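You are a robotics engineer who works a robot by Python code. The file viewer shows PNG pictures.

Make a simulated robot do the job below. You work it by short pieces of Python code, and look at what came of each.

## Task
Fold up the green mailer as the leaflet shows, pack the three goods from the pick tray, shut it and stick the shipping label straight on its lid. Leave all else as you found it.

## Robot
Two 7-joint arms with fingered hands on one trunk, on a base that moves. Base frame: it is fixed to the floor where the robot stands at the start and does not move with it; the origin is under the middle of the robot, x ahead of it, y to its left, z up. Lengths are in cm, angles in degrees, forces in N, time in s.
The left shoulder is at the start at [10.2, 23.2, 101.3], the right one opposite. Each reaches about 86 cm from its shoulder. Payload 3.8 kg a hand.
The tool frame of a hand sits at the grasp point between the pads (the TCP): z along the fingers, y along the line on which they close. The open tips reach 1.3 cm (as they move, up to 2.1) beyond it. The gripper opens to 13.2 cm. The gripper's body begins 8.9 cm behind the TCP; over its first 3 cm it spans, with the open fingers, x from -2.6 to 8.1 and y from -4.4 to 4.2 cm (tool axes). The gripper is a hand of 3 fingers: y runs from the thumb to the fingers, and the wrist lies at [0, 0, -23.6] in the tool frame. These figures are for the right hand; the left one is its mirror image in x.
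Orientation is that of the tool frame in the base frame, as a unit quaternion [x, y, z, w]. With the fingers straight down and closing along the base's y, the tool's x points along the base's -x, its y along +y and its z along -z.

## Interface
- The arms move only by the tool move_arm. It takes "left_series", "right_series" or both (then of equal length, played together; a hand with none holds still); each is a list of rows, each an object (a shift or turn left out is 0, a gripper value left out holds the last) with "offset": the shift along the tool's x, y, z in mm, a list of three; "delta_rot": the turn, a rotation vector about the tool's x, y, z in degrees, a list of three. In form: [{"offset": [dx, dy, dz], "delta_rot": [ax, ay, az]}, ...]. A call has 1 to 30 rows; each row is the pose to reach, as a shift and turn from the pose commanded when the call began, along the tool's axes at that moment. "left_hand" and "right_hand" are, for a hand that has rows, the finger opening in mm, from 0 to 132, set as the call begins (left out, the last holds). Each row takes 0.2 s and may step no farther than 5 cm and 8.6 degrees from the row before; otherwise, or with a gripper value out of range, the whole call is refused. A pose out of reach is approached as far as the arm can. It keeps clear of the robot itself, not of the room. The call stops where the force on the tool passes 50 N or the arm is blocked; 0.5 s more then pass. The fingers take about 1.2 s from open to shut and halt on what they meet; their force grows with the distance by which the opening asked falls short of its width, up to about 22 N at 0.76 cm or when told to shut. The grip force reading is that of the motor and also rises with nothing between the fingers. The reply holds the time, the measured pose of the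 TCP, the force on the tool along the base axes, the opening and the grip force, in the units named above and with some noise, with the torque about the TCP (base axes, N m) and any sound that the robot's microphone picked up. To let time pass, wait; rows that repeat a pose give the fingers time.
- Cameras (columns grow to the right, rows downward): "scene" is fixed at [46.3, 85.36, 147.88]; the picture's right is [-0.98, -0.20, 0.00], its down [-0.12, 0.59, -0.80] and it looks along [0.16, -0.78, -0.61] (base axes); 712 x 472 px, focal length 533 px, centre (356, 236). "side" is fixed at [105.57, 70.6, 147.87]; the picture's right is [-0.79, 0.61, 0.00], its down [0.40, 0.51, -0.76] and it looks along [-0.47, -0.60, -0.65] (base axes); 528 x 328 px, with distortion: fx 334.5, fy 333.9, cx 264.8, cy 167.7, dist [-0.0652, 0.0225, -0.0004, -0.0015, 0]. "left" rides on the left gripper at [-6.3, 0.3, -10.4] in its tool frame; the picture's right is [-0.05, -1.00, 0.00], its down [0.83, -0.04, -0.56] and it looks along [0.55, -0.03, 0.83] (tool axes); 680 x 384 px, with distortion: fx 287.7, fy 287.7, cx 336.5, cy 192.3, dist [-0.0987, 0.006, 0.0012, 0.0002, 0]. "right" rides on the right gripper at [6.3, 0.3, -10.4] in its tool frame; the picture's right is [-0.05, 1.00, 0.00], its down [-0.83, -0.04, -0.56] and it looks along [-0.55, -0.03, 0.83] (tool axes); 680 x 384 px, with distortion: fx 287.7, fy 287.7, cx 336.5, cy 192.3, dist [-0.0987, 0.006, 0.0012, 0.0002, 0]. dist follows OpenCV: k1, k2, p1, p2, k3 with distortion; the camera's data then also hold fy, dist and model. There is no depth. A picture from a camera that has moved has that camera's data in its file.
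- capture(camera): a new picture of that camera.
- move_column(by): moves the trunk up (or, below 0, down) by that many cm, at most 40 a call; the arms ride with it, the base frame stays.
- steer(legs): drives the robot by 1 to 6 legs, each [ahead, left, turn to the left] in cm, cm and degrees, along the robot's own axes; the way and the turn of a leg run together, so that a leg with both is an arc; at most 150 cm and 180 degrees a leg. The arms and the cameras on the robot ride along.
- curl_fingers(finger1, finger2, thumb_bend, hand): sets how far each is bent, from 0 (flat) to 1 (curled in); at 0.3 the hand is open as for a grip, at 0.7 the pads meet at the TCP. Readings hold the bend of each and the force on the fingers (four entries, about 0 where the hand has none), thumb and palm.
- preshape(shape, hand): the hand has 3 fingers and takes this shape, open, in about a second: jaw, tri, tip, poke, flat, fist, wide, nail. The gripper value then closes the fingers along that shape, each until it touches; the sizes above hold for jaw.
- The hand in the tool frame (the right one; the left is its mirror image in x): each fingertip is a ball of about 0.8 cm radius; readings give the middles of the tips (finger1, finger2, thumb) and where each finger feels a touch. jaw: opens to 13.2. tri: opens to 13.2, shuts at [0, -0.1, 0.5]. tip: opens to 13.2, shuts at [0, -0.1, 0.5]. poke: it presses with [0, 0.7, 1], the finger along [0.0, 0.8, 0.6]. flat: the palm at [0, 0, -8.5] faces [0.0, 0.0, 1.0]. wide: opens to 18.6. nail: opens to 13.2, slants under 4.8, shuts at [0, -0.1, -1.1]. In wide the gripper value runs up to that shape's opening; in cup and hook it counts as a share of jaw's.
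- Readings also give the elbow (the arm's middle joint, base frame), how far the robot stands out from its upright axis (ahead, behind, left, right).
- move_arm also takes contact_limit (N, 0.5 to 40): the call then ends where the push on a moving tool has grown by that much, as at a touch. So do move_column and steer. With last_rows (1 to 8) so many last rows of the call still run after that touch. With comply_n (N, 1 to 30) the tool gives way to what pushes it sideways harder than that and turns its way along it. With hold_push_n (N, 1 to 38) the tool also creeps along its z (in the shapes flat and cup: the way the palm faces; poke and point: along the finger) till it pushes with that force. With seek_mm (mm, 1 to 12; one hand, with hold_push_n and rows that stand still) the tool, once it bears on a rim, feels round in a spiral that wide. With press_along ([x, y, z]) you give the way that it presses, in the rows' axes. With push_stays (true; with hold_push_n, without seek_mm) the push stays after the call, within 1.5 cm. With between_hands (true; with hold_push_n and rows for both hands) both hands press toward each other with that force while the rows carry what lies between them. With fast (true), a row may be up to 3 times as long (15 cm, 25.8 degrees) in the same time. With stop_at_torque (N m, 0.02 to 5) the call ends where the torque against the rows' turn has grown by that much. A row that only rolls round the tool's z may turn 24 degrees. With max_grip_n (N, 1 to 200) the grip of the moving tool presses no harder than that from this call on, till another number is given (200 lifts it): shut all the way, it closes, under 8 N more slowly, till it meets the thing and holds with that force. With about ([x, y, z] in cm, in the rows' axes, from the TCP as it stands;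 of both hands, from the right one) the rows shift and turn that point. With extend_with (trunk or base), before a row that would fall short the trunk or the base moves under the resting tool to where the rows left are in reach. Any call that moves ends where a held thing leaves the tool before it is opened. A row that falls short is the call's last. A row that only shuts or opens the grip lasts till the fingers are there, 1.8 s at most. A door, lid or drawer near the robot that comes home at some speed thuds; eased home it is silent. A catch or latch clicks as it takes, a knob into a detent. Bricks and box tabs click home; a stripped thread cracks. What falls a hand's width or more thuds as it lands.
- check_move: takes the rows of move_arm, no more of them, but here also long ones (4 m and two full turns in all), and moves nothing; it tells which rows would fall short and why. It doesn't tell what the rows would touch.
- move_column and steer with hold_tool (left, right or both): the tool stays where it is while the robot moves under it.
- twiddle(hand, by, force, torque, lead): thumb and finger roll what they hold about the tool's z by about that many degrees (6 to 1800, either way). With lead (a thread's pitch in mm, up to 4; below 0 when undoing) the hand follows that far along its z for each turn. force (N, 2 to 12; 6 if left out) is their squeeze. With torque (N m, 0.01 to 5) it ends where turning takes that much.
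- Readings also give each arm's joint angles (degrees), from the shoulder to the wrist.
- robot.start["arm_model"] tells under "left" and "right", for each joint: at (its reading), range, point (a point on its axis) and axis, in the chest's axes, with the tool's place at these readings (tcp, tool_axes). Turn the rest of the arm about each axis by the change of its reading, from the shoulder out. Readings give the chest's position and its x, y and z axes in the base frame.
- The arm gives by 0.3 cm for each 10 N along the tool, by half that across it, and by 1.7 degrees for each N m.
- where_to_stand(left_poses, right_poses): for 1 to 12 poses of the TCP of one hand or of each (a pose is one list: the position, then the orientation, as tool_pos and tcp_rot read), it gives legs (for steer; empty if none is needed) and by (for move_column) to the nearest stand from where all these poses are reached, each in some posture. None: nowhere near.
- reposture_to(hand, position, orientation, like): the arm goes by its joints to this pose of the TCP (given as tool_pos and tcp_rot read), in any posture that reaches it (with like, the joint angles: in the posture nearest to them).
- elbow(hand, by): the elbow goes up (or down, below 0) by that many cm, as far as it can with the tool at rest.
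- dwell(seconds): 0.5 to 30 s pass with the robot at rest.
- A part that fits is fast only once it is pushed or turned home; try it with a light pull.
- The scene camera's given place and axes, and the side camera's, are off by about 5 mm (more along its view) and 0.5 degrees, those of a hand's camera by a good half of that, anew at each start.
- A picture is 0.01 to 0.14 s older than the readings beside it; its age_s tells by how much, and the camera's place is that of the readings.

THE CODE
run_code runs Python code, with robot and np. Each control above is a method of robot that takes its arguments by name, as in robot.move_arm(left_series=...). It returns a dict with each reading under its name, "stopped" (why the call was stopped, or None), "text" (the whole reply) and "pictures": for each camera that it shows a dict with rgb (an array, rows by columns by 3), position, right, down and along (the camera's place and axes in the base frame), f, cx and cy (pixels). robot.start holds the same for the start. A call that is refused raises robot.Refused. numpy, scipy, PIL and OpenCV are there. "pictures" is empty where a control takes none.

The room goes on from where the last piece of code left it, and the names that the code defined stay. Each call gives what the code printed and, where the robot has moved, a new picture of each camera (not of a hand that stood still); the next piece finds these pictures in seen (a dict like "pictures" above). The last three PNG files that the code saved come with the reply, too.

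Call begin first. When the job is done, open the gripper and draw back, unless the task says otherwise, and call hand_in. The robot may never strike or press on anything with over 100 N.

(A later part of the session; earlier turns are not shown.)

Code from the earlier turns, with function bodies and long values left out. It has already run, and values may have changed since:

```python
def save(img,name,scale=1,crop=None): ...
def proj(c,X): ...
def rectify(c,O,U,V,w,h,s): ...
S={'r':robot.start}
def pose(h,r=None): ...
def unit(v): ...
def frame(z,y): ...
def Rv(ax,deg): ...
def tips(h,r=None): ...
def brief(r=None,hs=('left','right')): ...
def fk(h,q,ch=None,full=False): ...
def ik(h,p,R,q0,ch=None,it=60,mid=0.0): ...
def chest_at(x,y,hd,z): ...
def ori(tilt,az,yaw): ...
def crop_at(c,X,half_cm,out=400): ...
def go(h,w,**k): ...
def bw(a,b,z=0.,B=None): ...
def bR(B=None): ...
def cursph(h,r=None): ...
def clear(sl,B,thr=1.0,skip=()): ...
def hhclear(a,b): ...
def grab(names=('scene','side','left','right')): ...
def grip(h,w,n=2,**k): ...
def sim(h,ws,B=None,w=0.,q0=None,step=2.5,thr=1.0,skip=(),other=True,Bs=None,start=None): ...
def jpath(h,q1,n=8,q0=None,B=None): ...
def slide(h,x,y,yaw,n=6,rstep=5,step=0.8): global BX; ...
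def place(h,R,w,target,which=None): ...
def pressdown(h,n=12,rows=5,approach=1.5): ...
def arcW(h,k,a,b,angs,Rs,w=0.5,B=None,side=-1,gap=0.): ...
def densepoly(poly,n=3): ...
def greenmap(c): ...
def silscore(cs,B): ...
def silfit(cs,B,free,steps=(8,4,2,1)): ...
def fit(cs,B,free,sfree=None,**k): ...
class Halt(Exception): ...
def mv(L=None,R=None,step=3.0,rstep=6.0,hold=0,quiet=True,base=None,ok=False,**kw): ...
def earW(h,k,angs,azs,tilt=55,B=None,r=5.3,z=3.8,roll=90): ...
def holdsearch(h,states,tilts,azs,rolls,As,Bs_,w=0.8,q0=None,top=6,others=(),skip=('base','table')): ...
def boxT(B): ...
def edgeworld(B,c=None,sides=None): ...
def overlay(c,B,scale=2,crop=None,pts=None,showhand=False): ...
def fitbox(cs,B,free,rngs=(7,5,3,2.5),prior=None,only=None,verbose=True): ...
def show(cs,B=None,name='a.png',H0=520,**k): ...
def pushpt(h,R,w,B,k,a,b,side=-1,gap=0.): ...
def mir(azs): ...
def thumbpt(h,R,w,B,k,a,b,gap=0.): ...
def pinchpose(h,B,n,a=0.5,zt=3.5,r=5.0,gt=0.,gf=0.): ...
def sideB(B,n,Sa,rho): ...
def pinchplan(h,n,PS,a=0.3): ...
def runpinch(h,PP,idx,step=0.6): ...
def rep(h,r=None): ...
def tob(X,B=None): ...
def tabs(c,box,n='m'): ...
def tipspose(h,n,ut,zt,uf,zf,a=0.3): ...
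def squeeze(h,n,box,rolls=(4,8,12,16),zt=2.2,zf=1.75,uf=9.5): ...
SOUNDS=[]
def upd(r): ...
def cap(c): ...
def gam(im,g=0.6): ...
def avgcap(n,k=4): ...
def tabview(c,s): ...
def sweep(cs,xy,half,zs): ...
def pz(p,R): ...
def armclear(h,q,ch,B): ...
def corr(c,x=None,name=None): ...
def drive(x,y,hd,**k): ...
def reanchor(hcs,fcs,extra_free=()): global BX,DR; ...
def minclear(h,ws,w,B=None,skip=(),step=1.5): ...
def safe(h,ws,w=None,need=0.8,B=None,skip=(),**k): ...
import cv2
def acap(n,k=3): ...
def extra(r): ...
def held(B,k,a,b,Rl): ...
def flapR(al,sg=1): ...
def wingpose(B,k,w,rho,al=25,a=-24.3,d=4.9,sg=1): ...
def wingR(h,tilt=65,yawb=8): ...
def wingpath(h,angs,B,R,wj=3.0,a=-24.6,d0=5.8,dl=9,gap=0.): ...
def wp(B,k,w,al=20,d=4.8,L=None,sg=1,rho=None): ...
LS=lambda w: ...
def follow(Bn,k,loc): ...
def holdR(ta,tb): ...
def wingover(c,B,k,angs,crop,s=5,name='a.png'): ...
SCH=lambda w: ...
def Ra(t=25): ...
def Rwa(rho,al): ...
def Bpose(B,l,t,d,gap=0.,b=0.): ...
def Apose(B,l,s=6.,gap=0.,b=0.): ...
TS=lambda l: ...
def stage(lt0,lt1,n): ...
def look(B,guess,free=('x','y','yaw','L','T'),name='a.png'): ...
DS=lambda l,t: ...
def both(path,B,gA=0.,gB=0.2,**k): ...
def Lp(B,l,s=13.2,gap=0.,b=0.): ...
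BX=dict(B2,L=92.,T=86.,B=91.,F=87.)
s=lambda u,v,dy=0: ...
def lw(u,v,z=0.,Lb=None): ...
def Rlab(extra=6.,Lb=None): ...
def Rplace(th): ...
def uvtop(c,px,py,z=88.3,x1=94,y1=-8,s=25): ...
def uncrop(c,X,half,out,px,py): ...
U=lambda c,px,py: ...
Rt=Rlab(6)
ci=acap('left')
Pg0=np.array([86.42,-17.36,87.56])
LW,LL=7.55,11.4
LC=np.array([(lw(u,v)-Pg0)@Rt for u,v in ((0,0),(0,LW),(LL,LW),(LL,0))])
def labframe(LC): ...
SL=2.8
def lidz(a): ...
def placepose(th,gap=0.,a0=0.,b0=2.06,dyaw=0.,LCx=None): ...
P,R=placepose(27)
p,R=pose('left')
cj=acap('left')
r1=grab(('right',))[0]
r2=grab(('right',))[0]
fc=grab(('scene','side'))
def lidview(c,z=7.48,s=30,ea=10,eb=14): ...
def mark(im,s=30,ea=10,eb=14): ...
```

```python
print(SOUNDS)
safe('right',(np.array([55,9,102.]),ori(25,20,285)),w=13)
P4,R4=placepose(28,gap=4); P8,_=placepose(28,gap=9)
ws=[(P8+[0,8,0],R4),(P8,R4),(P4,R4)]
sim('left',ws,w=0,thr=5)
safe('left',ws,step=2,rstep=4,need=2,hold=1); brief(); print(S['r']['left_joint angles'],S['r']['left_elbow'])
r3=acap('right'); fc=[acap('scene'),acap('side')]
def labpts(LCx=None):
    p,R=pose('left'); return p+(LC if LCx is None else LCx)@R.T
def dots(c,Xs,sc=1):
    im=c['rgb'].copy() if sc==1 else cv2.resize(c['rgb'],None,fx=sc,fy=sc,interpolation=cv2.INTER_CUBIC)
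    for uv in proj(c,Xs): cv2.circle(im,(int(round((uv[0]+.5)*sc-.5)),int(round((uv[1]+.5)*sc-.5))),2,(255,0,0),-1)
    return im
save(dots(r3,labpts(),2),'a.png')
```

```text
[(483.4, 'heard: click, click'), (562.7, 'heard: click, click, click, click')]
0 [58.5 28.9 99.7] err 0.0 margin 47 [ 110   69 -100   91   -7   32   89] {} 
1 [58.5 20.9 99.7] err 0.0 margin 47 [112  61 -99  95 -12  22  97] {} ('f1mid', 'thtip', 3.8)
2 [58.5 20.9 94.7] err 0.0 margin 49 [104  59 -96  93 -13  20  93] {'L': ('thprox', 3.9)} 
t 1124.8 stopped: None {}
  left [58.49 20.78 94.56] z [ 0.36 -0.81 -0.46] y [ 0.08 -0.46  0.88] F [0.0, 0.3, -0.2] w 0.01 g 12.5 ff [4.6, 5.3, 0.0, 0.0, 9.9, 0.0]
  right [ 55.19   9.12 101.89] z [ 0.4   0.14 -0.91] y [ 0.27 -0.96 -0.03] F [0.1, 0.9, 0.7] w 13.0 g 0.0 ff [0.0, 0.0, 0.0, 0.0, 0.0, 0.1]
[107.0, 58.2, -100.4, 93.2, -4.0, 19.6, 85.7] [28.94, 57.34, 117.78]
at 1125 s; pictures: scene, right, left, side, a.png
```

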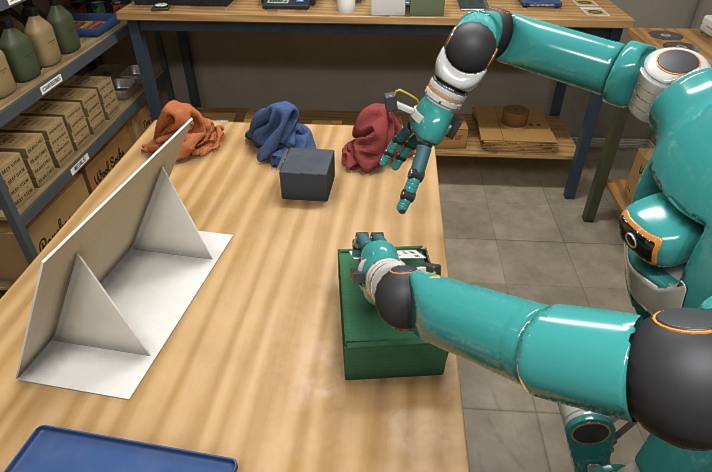

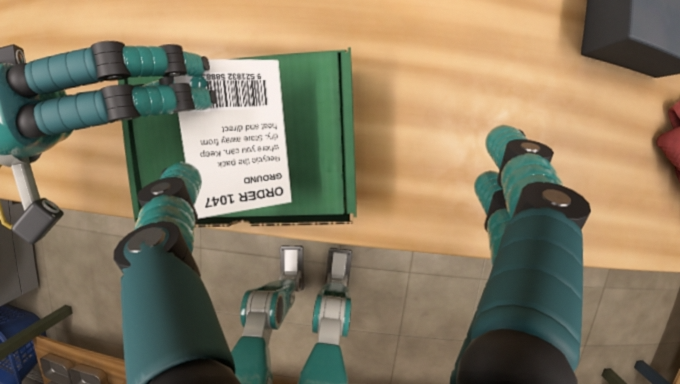

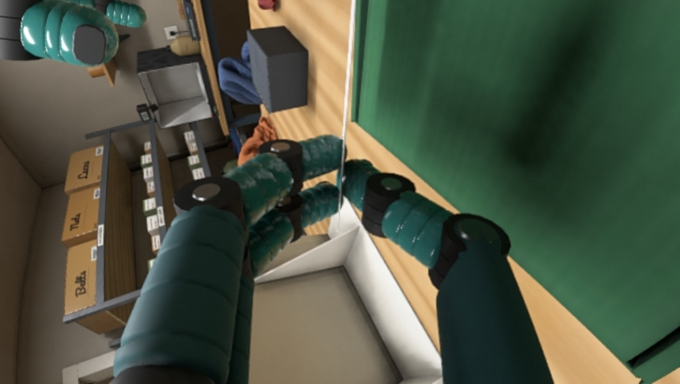

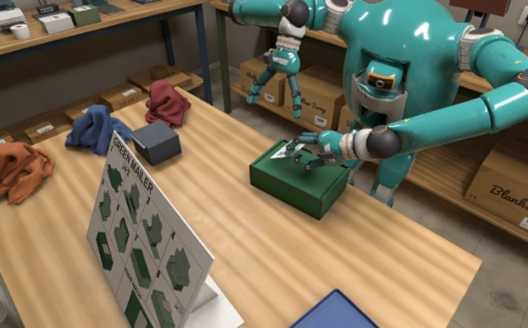

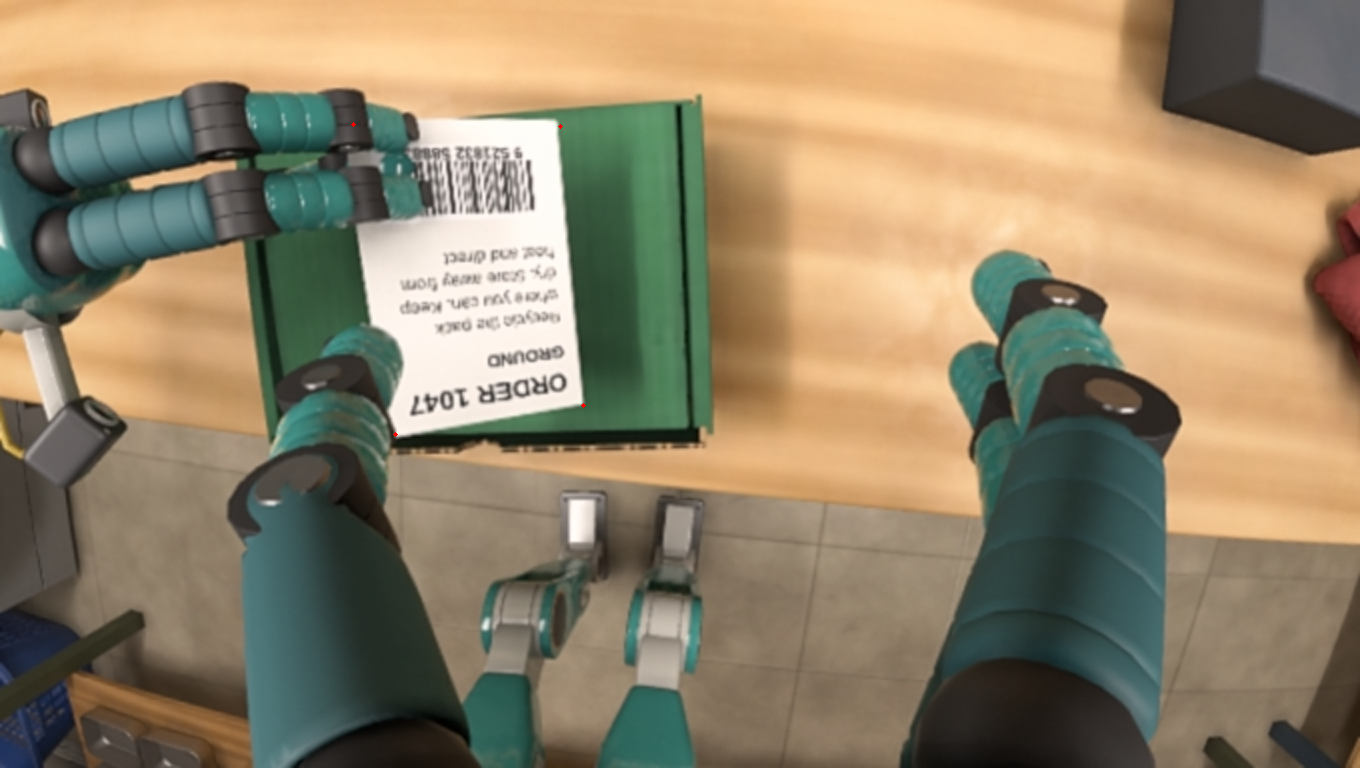

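```python
P1,R1=placepose(32,gap=1.0)
print(minclear('left',[placepose(32,0)],0))
safe('left',(P1,R1),step=1,rstep=2,need=1,hold=2); brief(None,('left',)); print([np.round(tob(x),2) for x in labpts()])
safe('right',(np.array([55.5,13,100.]),ori(25,15,285))); r4=acap('right')
safe('right',(bw(0.5,8.5,16),ori(15,105,195)),w=8,need=1.5); r5=acap('right'); print(S['r']['right_joint angles'],S['r']['right_elbow'])
save(dots(r4,labpts(),2),'a.png'); save(dots(r5,labpts(),2),'b.png')
save(np.vstack([mark(lidview(c,z=8.48)) for c in (r4,r5)]),'c.png')
```

```text
('L', 'thprox', 0.7)
t 1125.8 stopped: None {}
  left [58.58 20.72 92.09] z [ 0.34 -0.78 -0.52] y [ 0.09 -0.52  0.85] F [0.5, 0.4, 0.2] w 0.01 g 11.7 ff [4.6, 5.4, 0.0, 0.0, 10.0, 0.0]
[array([-5.56, -0.58, 12.8 ]), array([-5.7 ,  5.83,  8.81]), array([5.68, 5.73, 8.23]), array([ 5.83, -0.69, 12.21])]
Traceback (most recent call last):
  File "code217", line 5, in <module>
    safe('right',(bw(0.5,8.5,16),ori(15,105,195)),w=8,need=1.5); r5=acap('right'); print(S['r']['right_joint angles'],S['r']['right_elbow'])
    ~~~~^^^^^^^^^^^^^^^^^^^^^^^^^^^^^^^^^^^^^^^^^^^^^^^^^^^^^^^
  File "code101", line 16, in safe
    if c[2]<need or not t.startswith('every'): raise Halt(f'{c} {t[:300]}')
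                                               ^^^^^^^^^^^^^^^^^^^^^^^^^^^^
Halt: ('thtip', 'f1prox', 0.8) every row is in reach
right fingertips at the last pose, as now bent (base frame): [[49.3, 9.0, 95.3], [48.8, 11.2, 95.9], [63.3, 13.9, 95.8]]
at 1127 s; pictures: scene, right, left, side
```

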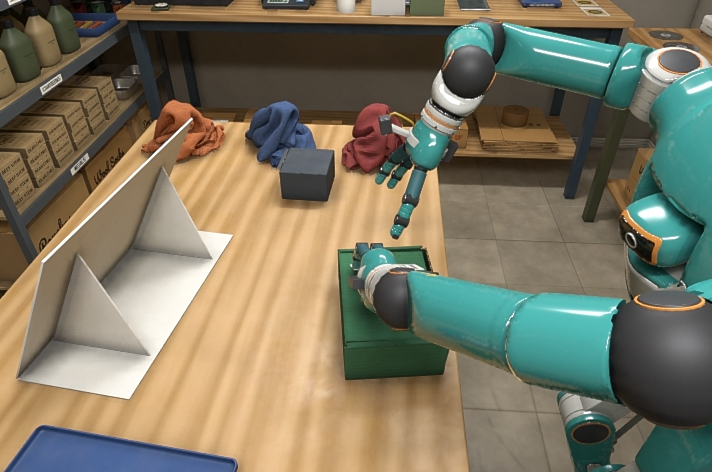

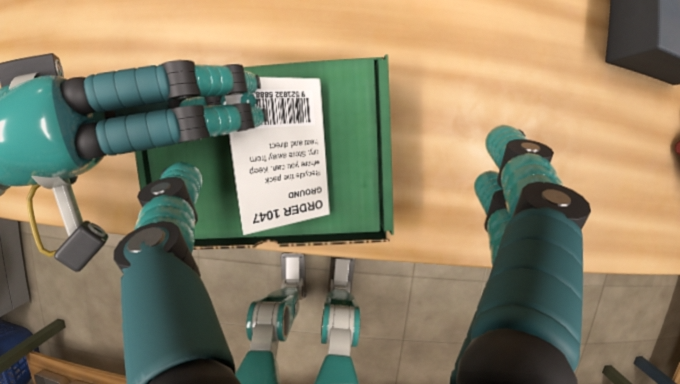

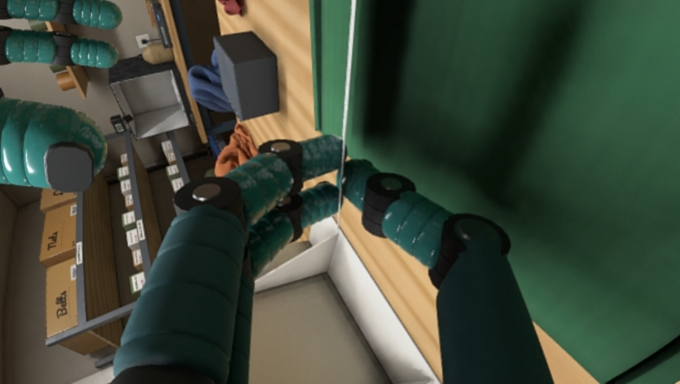

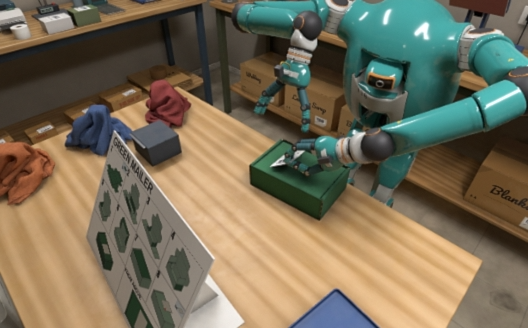

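```python
safe('right',[(np.array([56,7,101.]),ori(25,15,285)),(bw(0,12,19),ori(20,105,195)),(bw(0,9,17),ori(20,105,195))],need=0.7); r5=acap('right'); print(S['r']['right_joint angles'],S['r']['right_elbow'])
save(dots(r4,labpts(),2),'a.png'); save(dots(r5,labpts(),2),'b.png')
save(np.vstack([mark(lidview(c,z=8.48)) for c in (r4,r5)]),'c.png')
```

```text
[92.5, 54.4, -53.2, 88.0, -80.7, 88.1, 49.0] [42.67, -20.61, 112.95]
at 1131 s; pictures: scene, right, side, a.png, b.png, c.png
```

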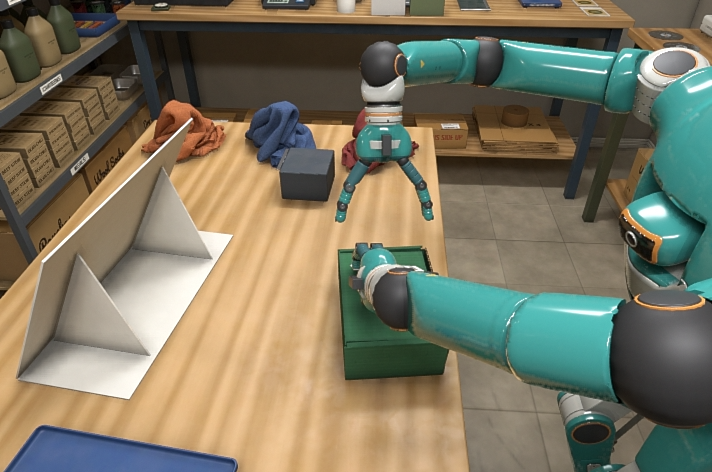

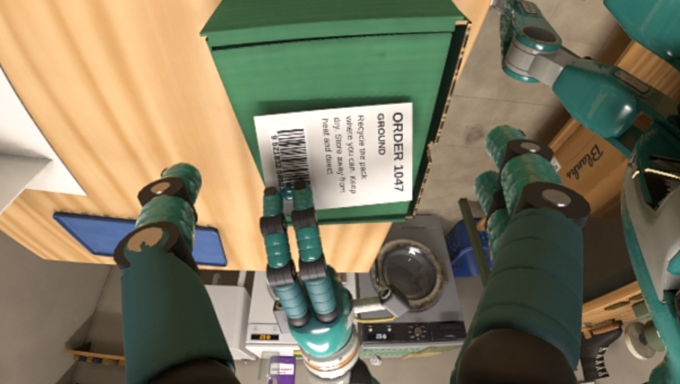

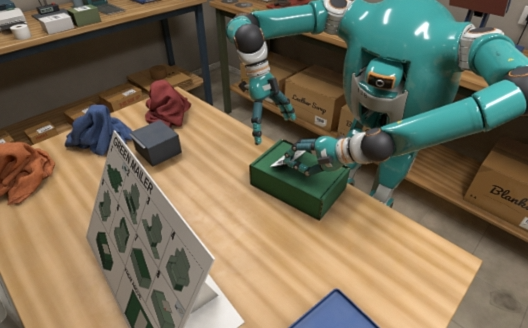

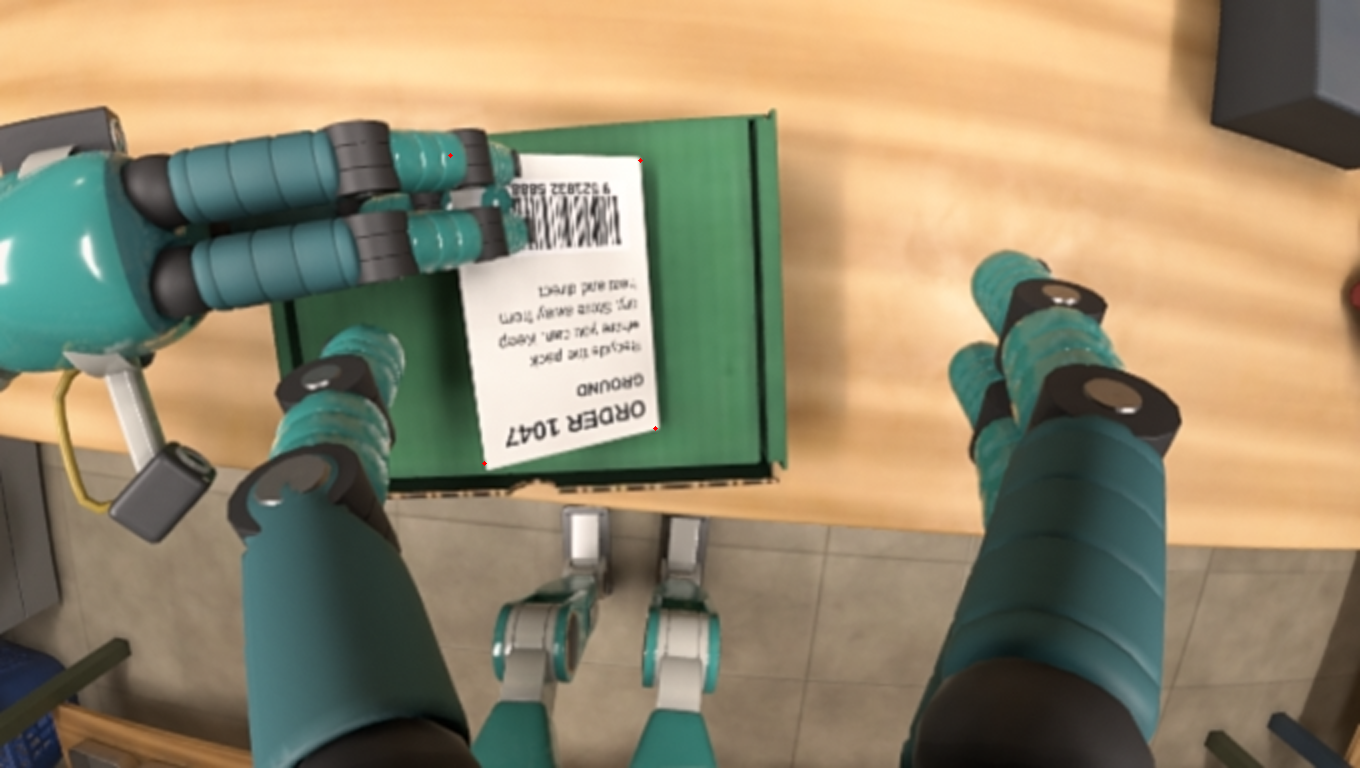

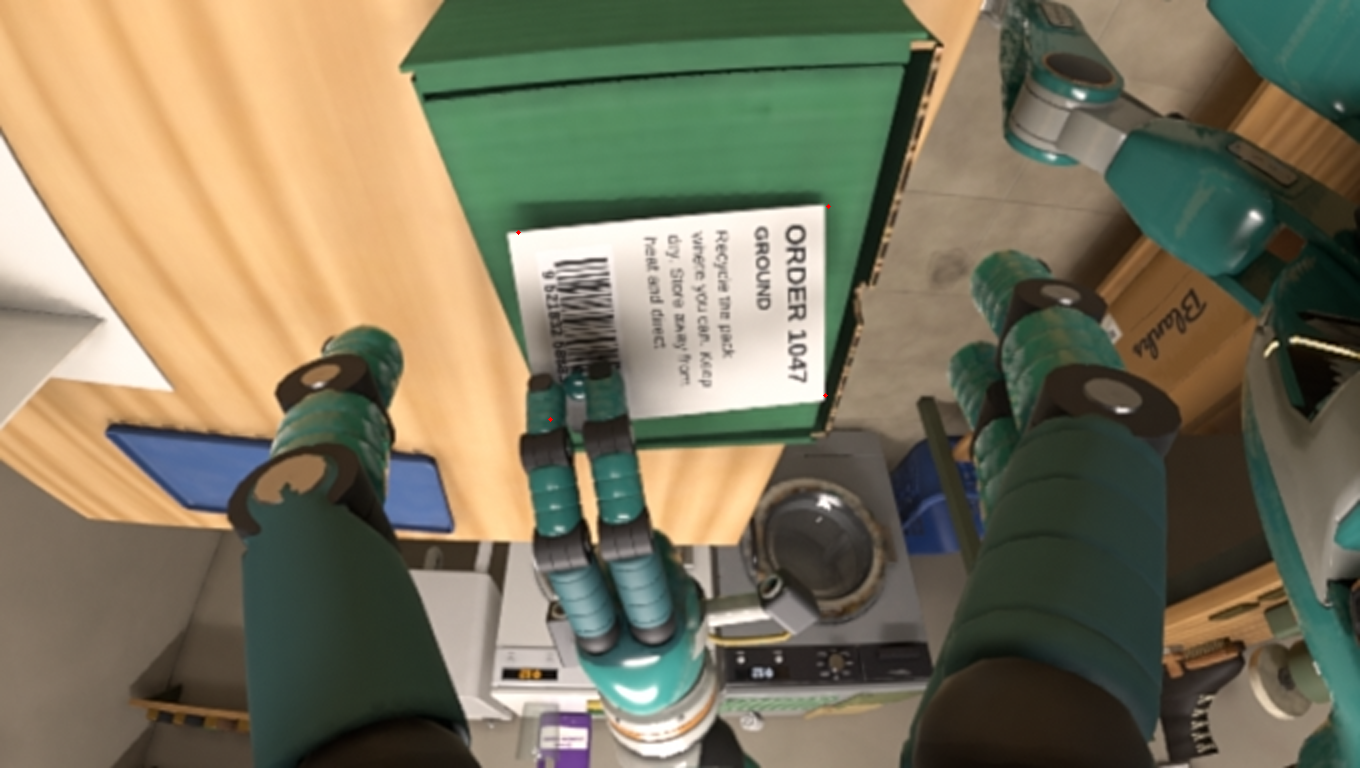

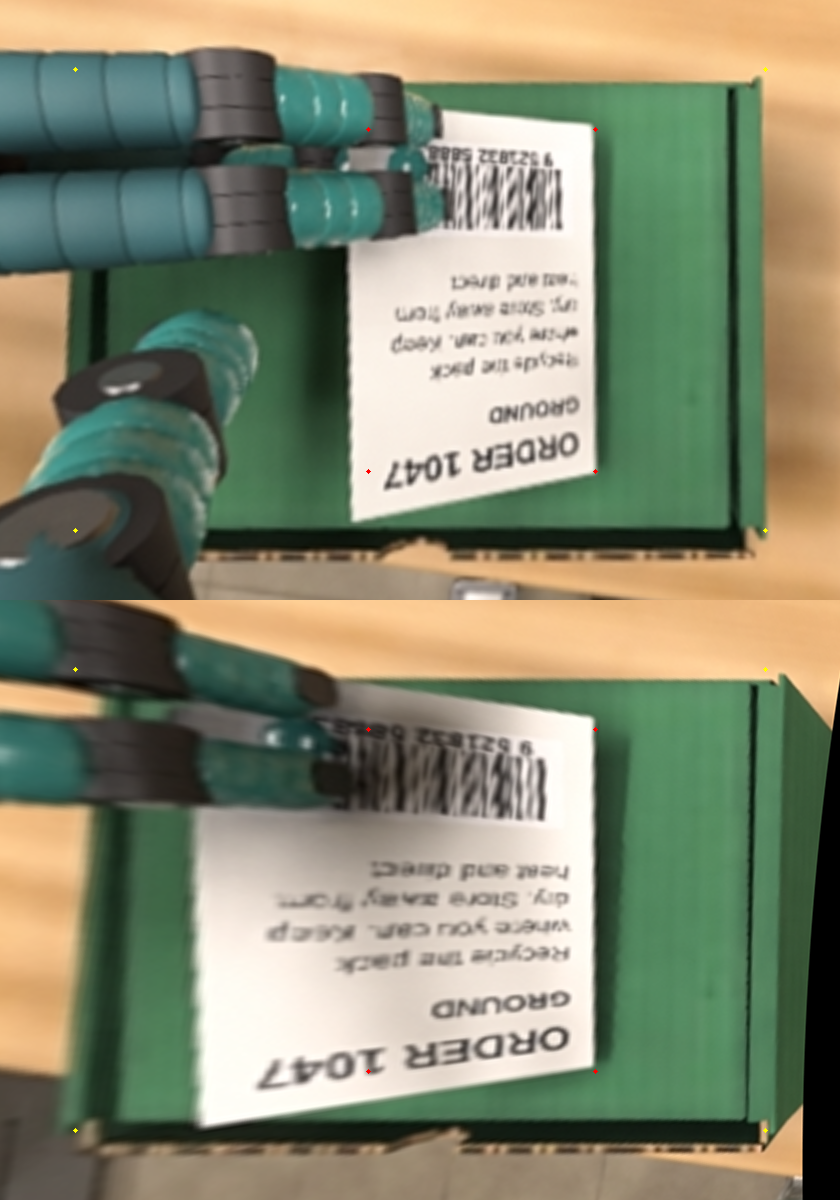

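```python
Pc,Rc=placepose(32,gap=0.6,dyaw=-0.7,a0=0.08)
go('left',(Pc,Rc),step=0.5,hold=2); print([np.round(tob(x),2) for x in labpts()])
r6=acap('right')
Pc0,_=placepose(32,gap=0.0,dyaw=-0.7,a0=0.08)
r=go('left',(Pc0,Rc),step=0.2,hold=3,contact_limit=2.5,base={'left':(Pc,Rc)}); brief(r,('left',)); print([np.round(tob(x),2) for x in labpts()],r.get('left_mean force'))
r7=acap('right'); ck=acap('left')
save(np.vstack([mark(lidview(r6,z=8.08)),mark(lidview(r7,z=7.48))]),'a.png'); save(ck['rgb'],'b.png',2)
```

```text
[array([-5.56, -0.44, 12.41]), array([-5.68,  5.97,  8.42]), array([5.7 , 5.88, 7.91]), array([ 5.83, -0.53, 11.9 ])]
t 1133.5 stopped: None {}
  left [58.56 20.57 91.08] z [ 0.34 -0.78 -0.52] y [ 0.1  -0.52  0.85] F [0.0, 0.1, 0.4] w 0.01 g 12.0 ff [6.3, 4.2, 0.0, 0.0, 10.3, 0.0]
[array([-5.5 , -0.44, 11.78]), array([-5.62,  5.97,  7.79]), array([5.76, 5.87, 7.28]), array([ 5.89, -0.54, 11.27])] [-0.09, 0.46, 0.45]
at 1134 s; pictures: scene, left, side, a.png, b.png
```

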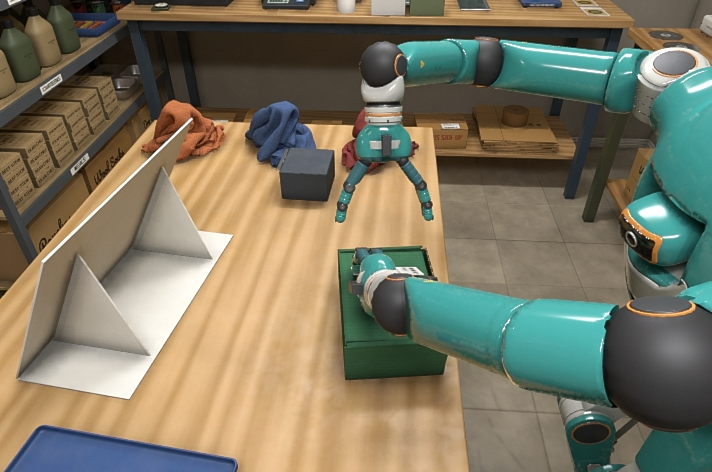

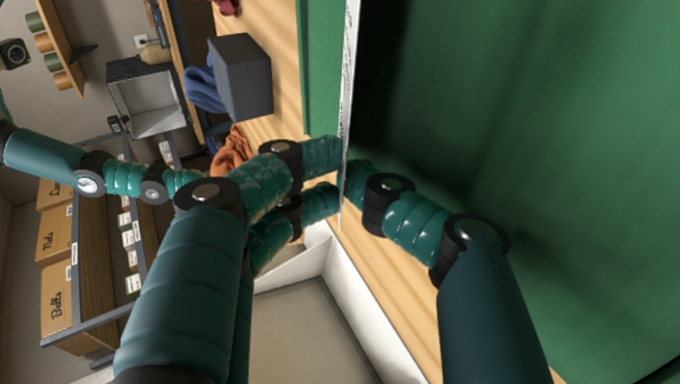

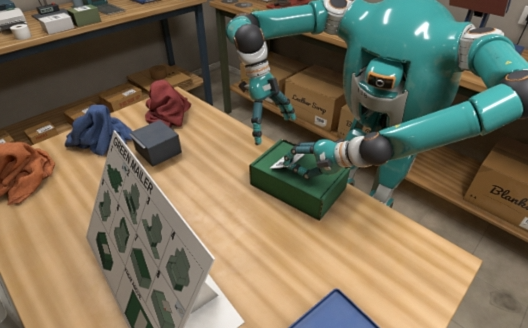

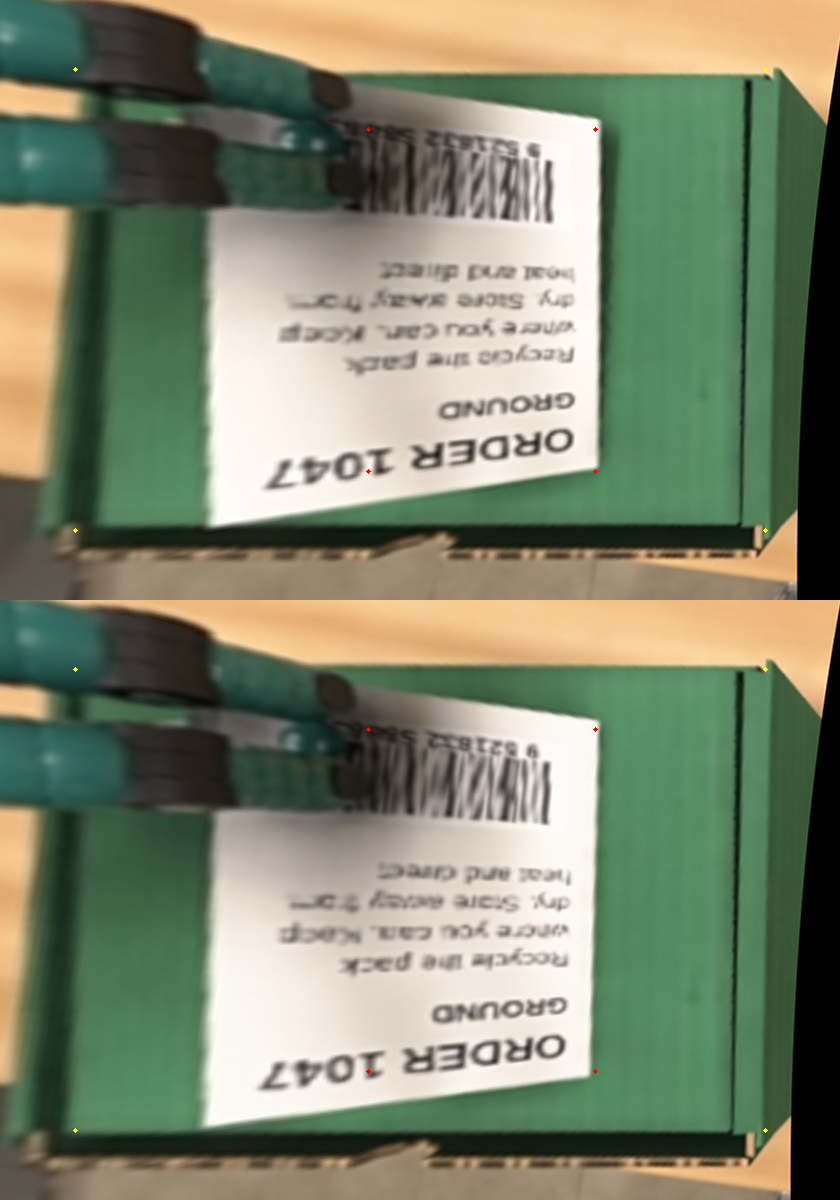

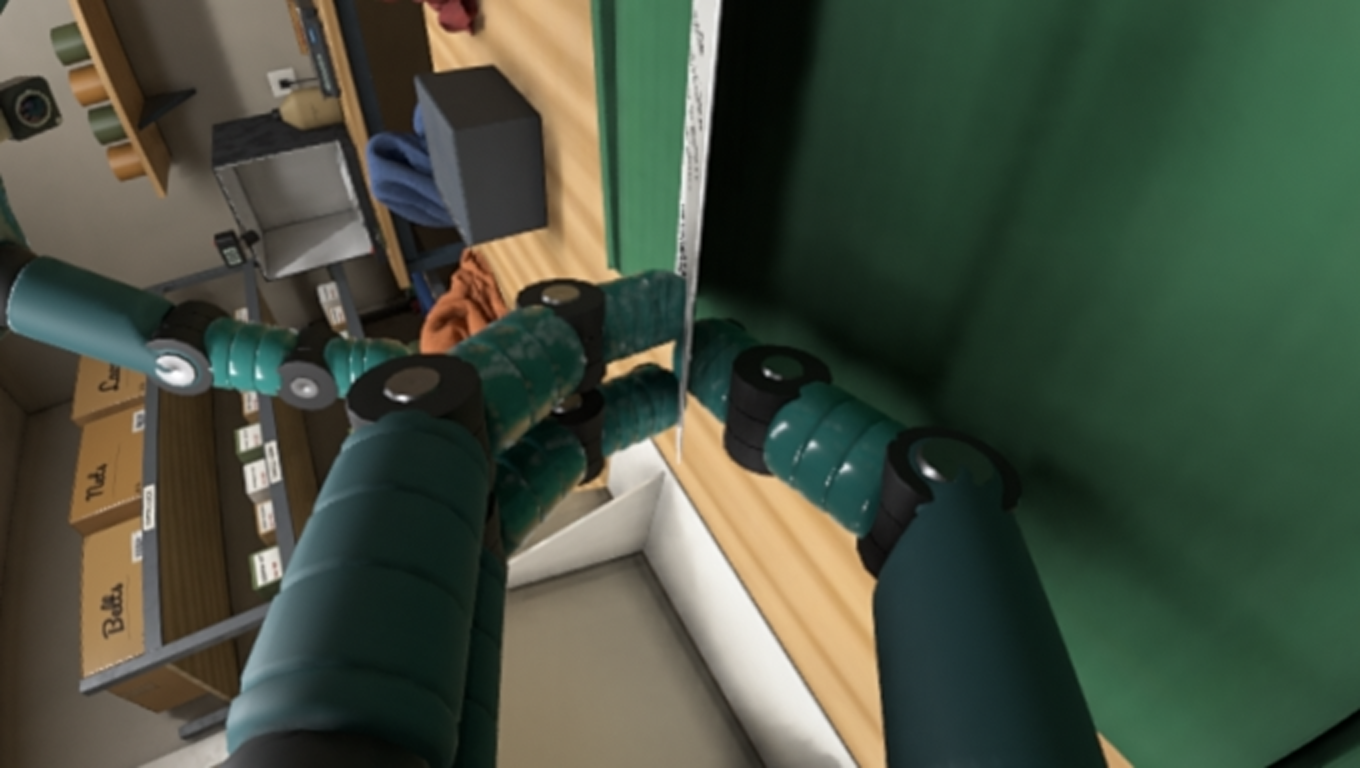

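```python
Rr=bR()@Rv([0,1,0],SL)@Rv([1,0,0],3)@frame([0,0,-1],[1,0,0])
print(Rr[:,2],Rr[:,1])
def rpose(a,b,h):  # left-most right fingertip (finger2) centre above (a,b), its underside h above the lid
    t=np.array(S['r']['right_fingertips'][1]); return bw(a,b,lidz(a)+0.8+h)-Rr@t
safe('right',(bw(-1.3,8.5,14),Rr),w=0.4,need=1.0); grip('right',4,n=3); print(S['r']['right_fingertips'])
safe('right',(rpose(-0.3,4.95,2.0),Rr),need=0.7,step=1.5,hold=1)
print([np.round(tob(x),2) for x in tips('right')], hhclear(cursph('right'),cursph('left')))
r8=acap('right'); ck=acap('left'); sd=acap('side')
save(r8['rgb'],'a.png',2); save(crop_at(sd,bw(0,3,9),12,700),'b.png')
```

```text
[ 0.06 -0.04 -1.  ] [-0.96 -0.26 -0.05]
[[1.16, 4.0, 0.43], [-1.23, 3.61, 0.47], [-0.05, -4.54, 0.35]]
[array([-2.85,  7.2 , 10.49]), array([-2.88,  4.84, 10.42]), array([-5.11,  5.95, 10.61])] ('f2dist', 'f1tip', 1.7)
at 1139 s; pictures: scene, right, side, a.png, b.png
```

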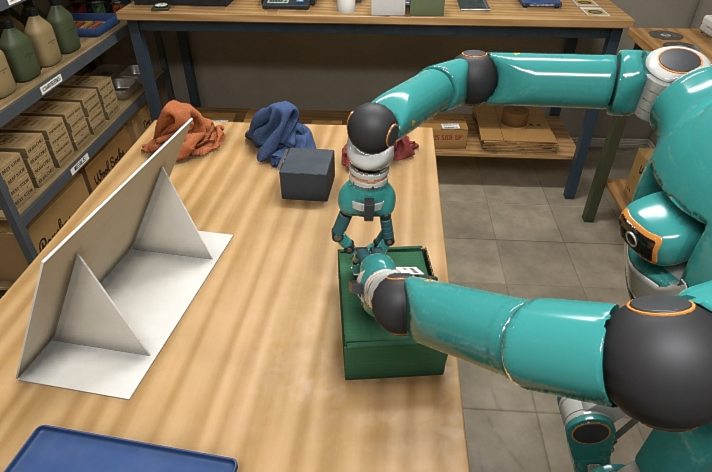

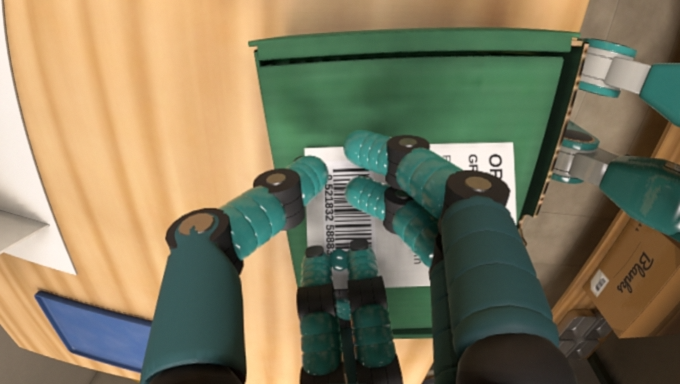

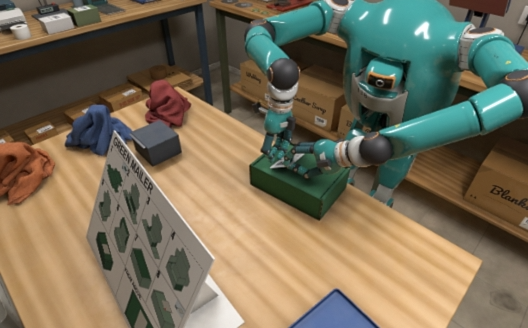

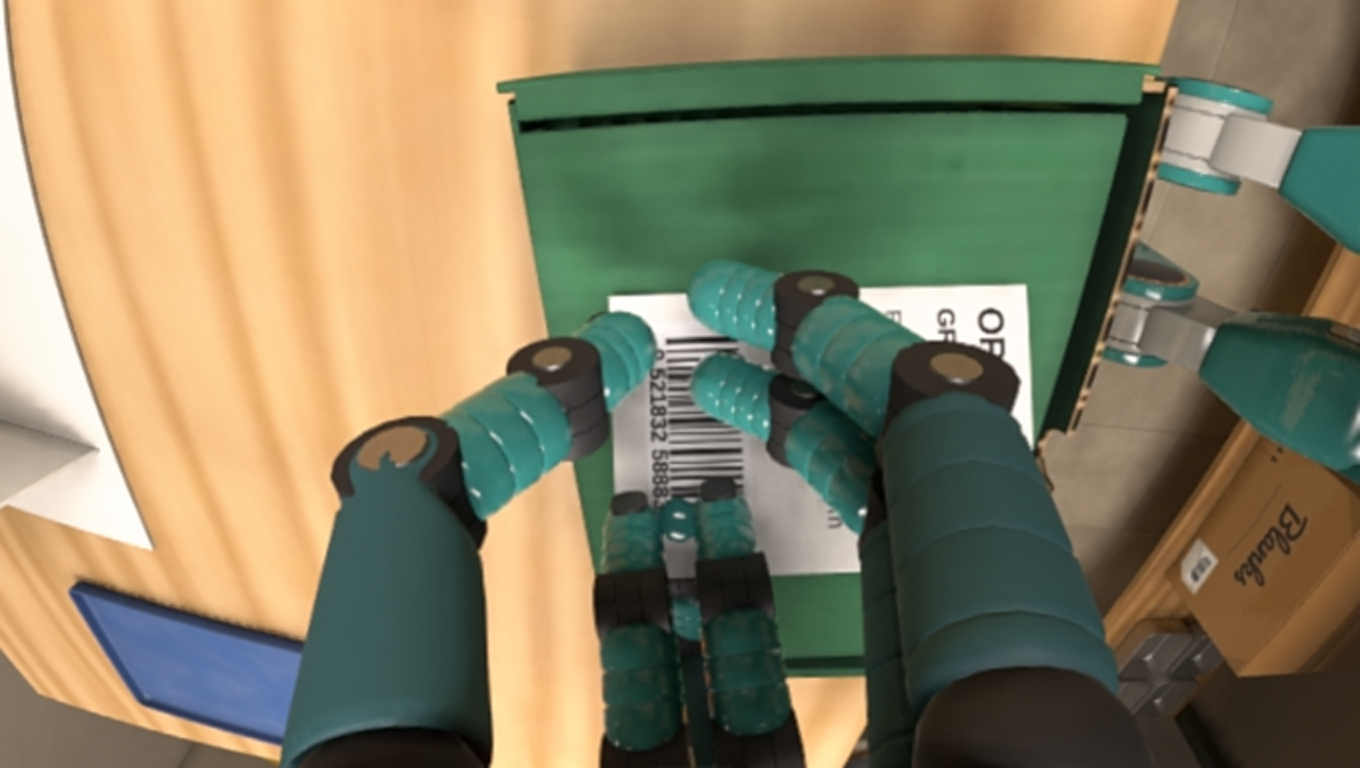

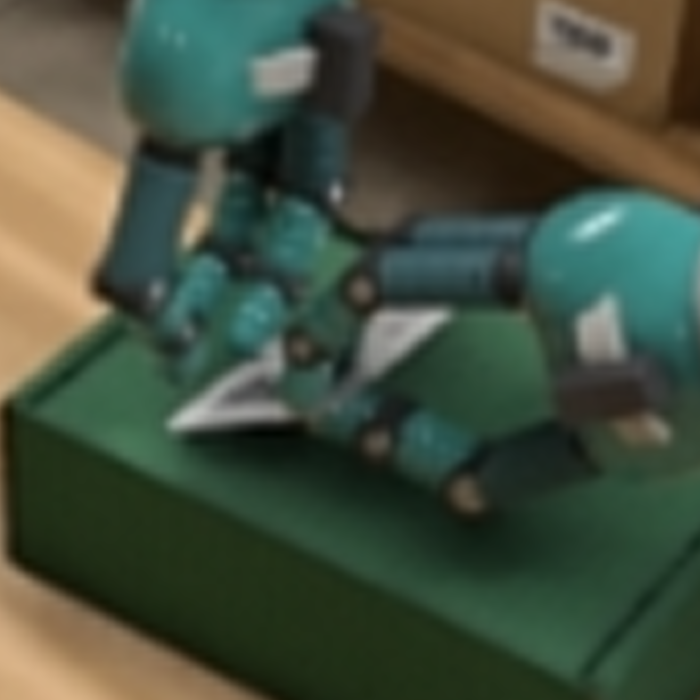

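```python
grip('right',4,n=3); print(S['r']['right_fingertips'])
safe('right',(rpose(-0.3,4.95,1.6),Rr),need=0.7,step=1.0,hold=2)
print([np.round(tob(x),2) for x in tips('right')])
p,R=pose('right')
for dz in (0.6,0.8,1.0,1.2,1.4):
    r=go('right',(p-[0,0,dz],R),step=0.2,hold=2,contact_limit=2.0)
    print(dz,[np.round(tob(x),2) for x in tips('right')][1],r['right_finger forces'],r.get('right_mean force'),r.get('right_touch'),'L',r['left_finger forces'],r['stopped'])
    if r['stopped'] or max(r['right_finger forces'])>1.0: break
r8=acap('right'); ck=acap('left')
save(r8['rgb'],'a.png',2); save(ck['rgb'],'b.png',2)
```

```text
[[1.15, 0.81, 0.57], [-1.2, 0.95, 0.46], [-0.01, -1.12, 0.38]]
[array([-0.35,  7.45,  9.97]), array([-0.39,  5.02,  9.71]), array([-2.54,  6.23, 10.11])]
   note: {'stopped in row 5 (right hand)': "the force on the tool changed by as much as was asked; the commanded pose now lies on the row's line, as far along as the tool got"}
t 1141.8 stopped: stopped in row 5 (right hand): the force on the tool changed by as much as was asked; the commanded pose now lies on the row's line, as far along as the tool got {}
  right [57.45 14.52 90.11] z [ 0.06 -0.04 -1.  ] y [-0.97 -0.26 -0.05] F [0.4, -0.7, 0.7] w 0.39 g 0.1 ff [0.0, 0.8, 0.1, 0.1, 0.1, 0.0]
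0.6 [-0.29  5.11  9.33] [0.0, 0.8, 0.1, 0.1, 0.1, 0.0] [0.56, -0.89, 2.19] [None, [-1.54, 0.87, 1.56], None] L [6.4, 4.0, 0.0, 0.0, 10.7, 0.1] stopped in row 5 (right hand): the force on the tool changed by as much as was asked; the commanded pose now lies on the row's line, as far along as the tool got
at 1142 s; pictures: scene, right, side, a.png, b.png
```

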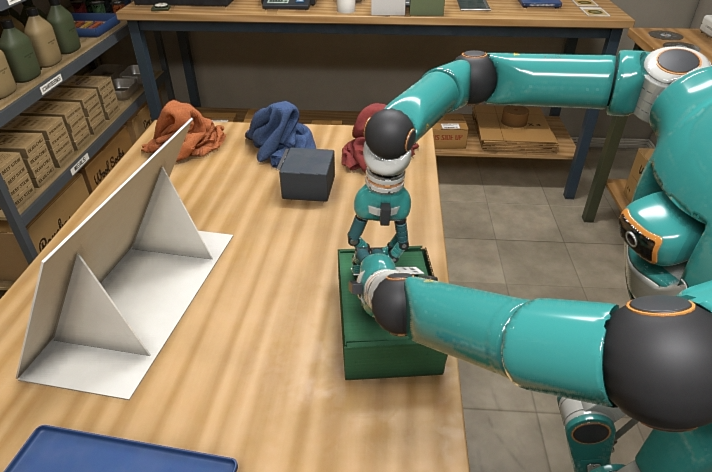

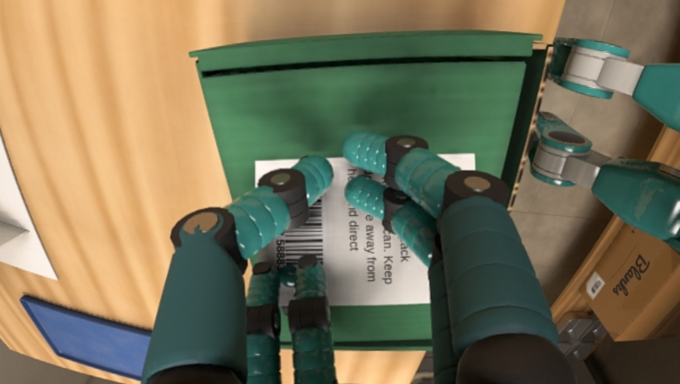

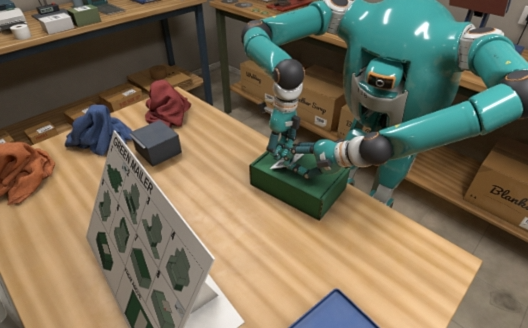

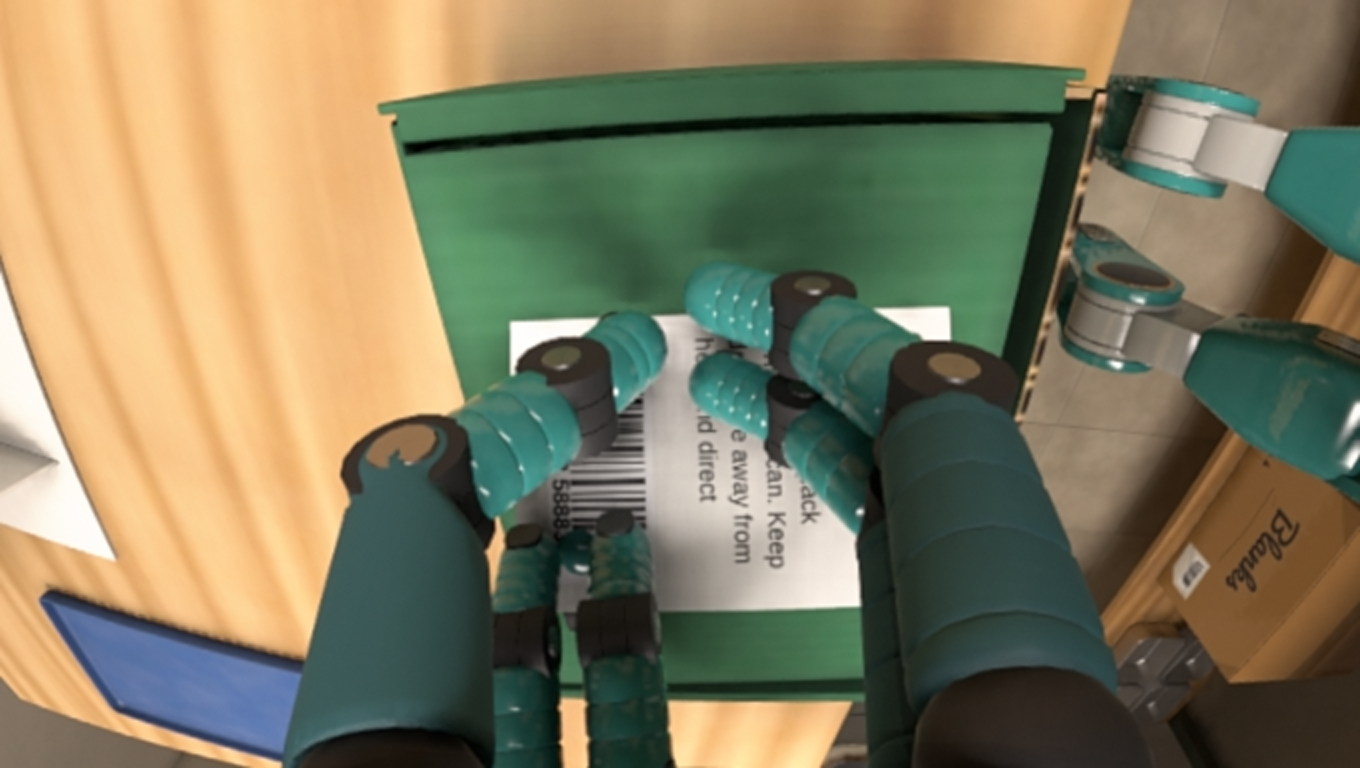

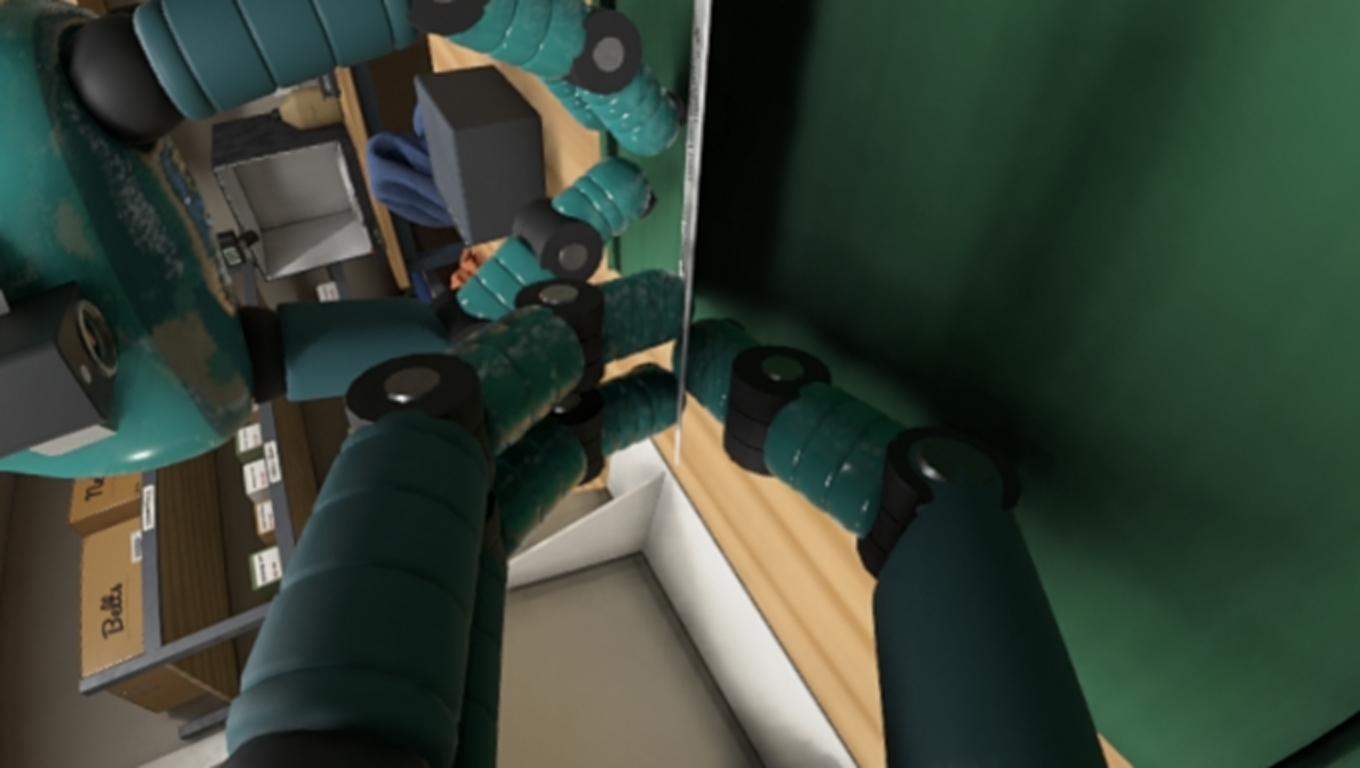

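```python
p,R=pose('right')
r=upd(robot.move_arm(right_series=[{}]*5,hold_push_n=2,push_stays=True,press_along=[float(a) for a in R.T@[0,0,-1]]))
print([np.round(tob(x),2) for x in tips('right')][1],r['right_finger forces'],r.get('right_mean force'),r.get('right_touch'),r['stopped'],extra(r))
r9=acap('right')
print(clear(cursph('left'),BX,3))
pl,Rl=pose('left')
r=upd(robot.move_arm(left_series=[{'offset':[0,1.0,0]}]*4,left_hand=5)); brief(r); print(r['left_fingertips'],[np.round(tob(x),2) for x in tips('right')][1],extra(r))
r10=acap('right'); ck=acap('left')
save(np.vstack([mark(lidview(c,z=7.4)) for c in (r9,r10)]),'a.png'); save(ck['rgb'],'b.png',2)
```

```text
[-0.22  5.07  9.27] [0.0, 1.7, 0.1, 0.1, 0.1, 0.0] [-0.06, -0.55, 1.36] [None, [-1.61, 0.79, 1.39], None] None {'left_mean force': [0.17, 0.43, -0.23], 'left_touch': [[-1.16, 0.13, 0.44], [1.13, 0.05, 0.46], [-0.07, -0.01, 0.36]], 'right_mean force': [-0.06, -0.55, 1.36], 'right_still pressing with': 2, 'right_touch': [None, [-1.61, 0.79, 1.39], None], "right joints allow a turn about the tool's z of": [110.0, -230.0]}
[('L', 'thprox', 0.7)]
t 1144.3 stopped: None {}
  left [58.64 20.52 91.14] z [ 0.34 -0.78 -0.52] y [ 0.1  -0.52  0.85] F [-0.9, 0.6, -0.6] w 0.35 g 0.0 ff [0.0, 0.0, 0.0, 0.0, 0.5, 0.2]
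  right [57.36 14.55 90.04] z [ 0.06 -0.04 -1.  ] y [-0.97 -0.26 -0.05] F [-0.3, -0.1, 2.2] w 0.43 g 0.0 ff [0.1, 2.1, 0.0, 0.0, 0.0, 0.1]
[[-1.19, 0.94, 0.59], [1.15, 0.76, 0.47], [0.01, -1.04, 0.41]] [-0.21  5.06  9.26] {'left_mean force': [0.11, 0.55, -0.27], 'left_touch': [None, None, [-0.05, -0.22, 0.42]], 'right_mean force': [-0.07, -0.88, 1.65], 'right_still pressing with': 2, 'right_touch': [None, [-1.68, 0.74, 1.44], None], "left joints allow a turn about the tool's z of": [300.0, -140.0]}
at 1144 s; pictures: scene, left, side, a.png, b.png
```

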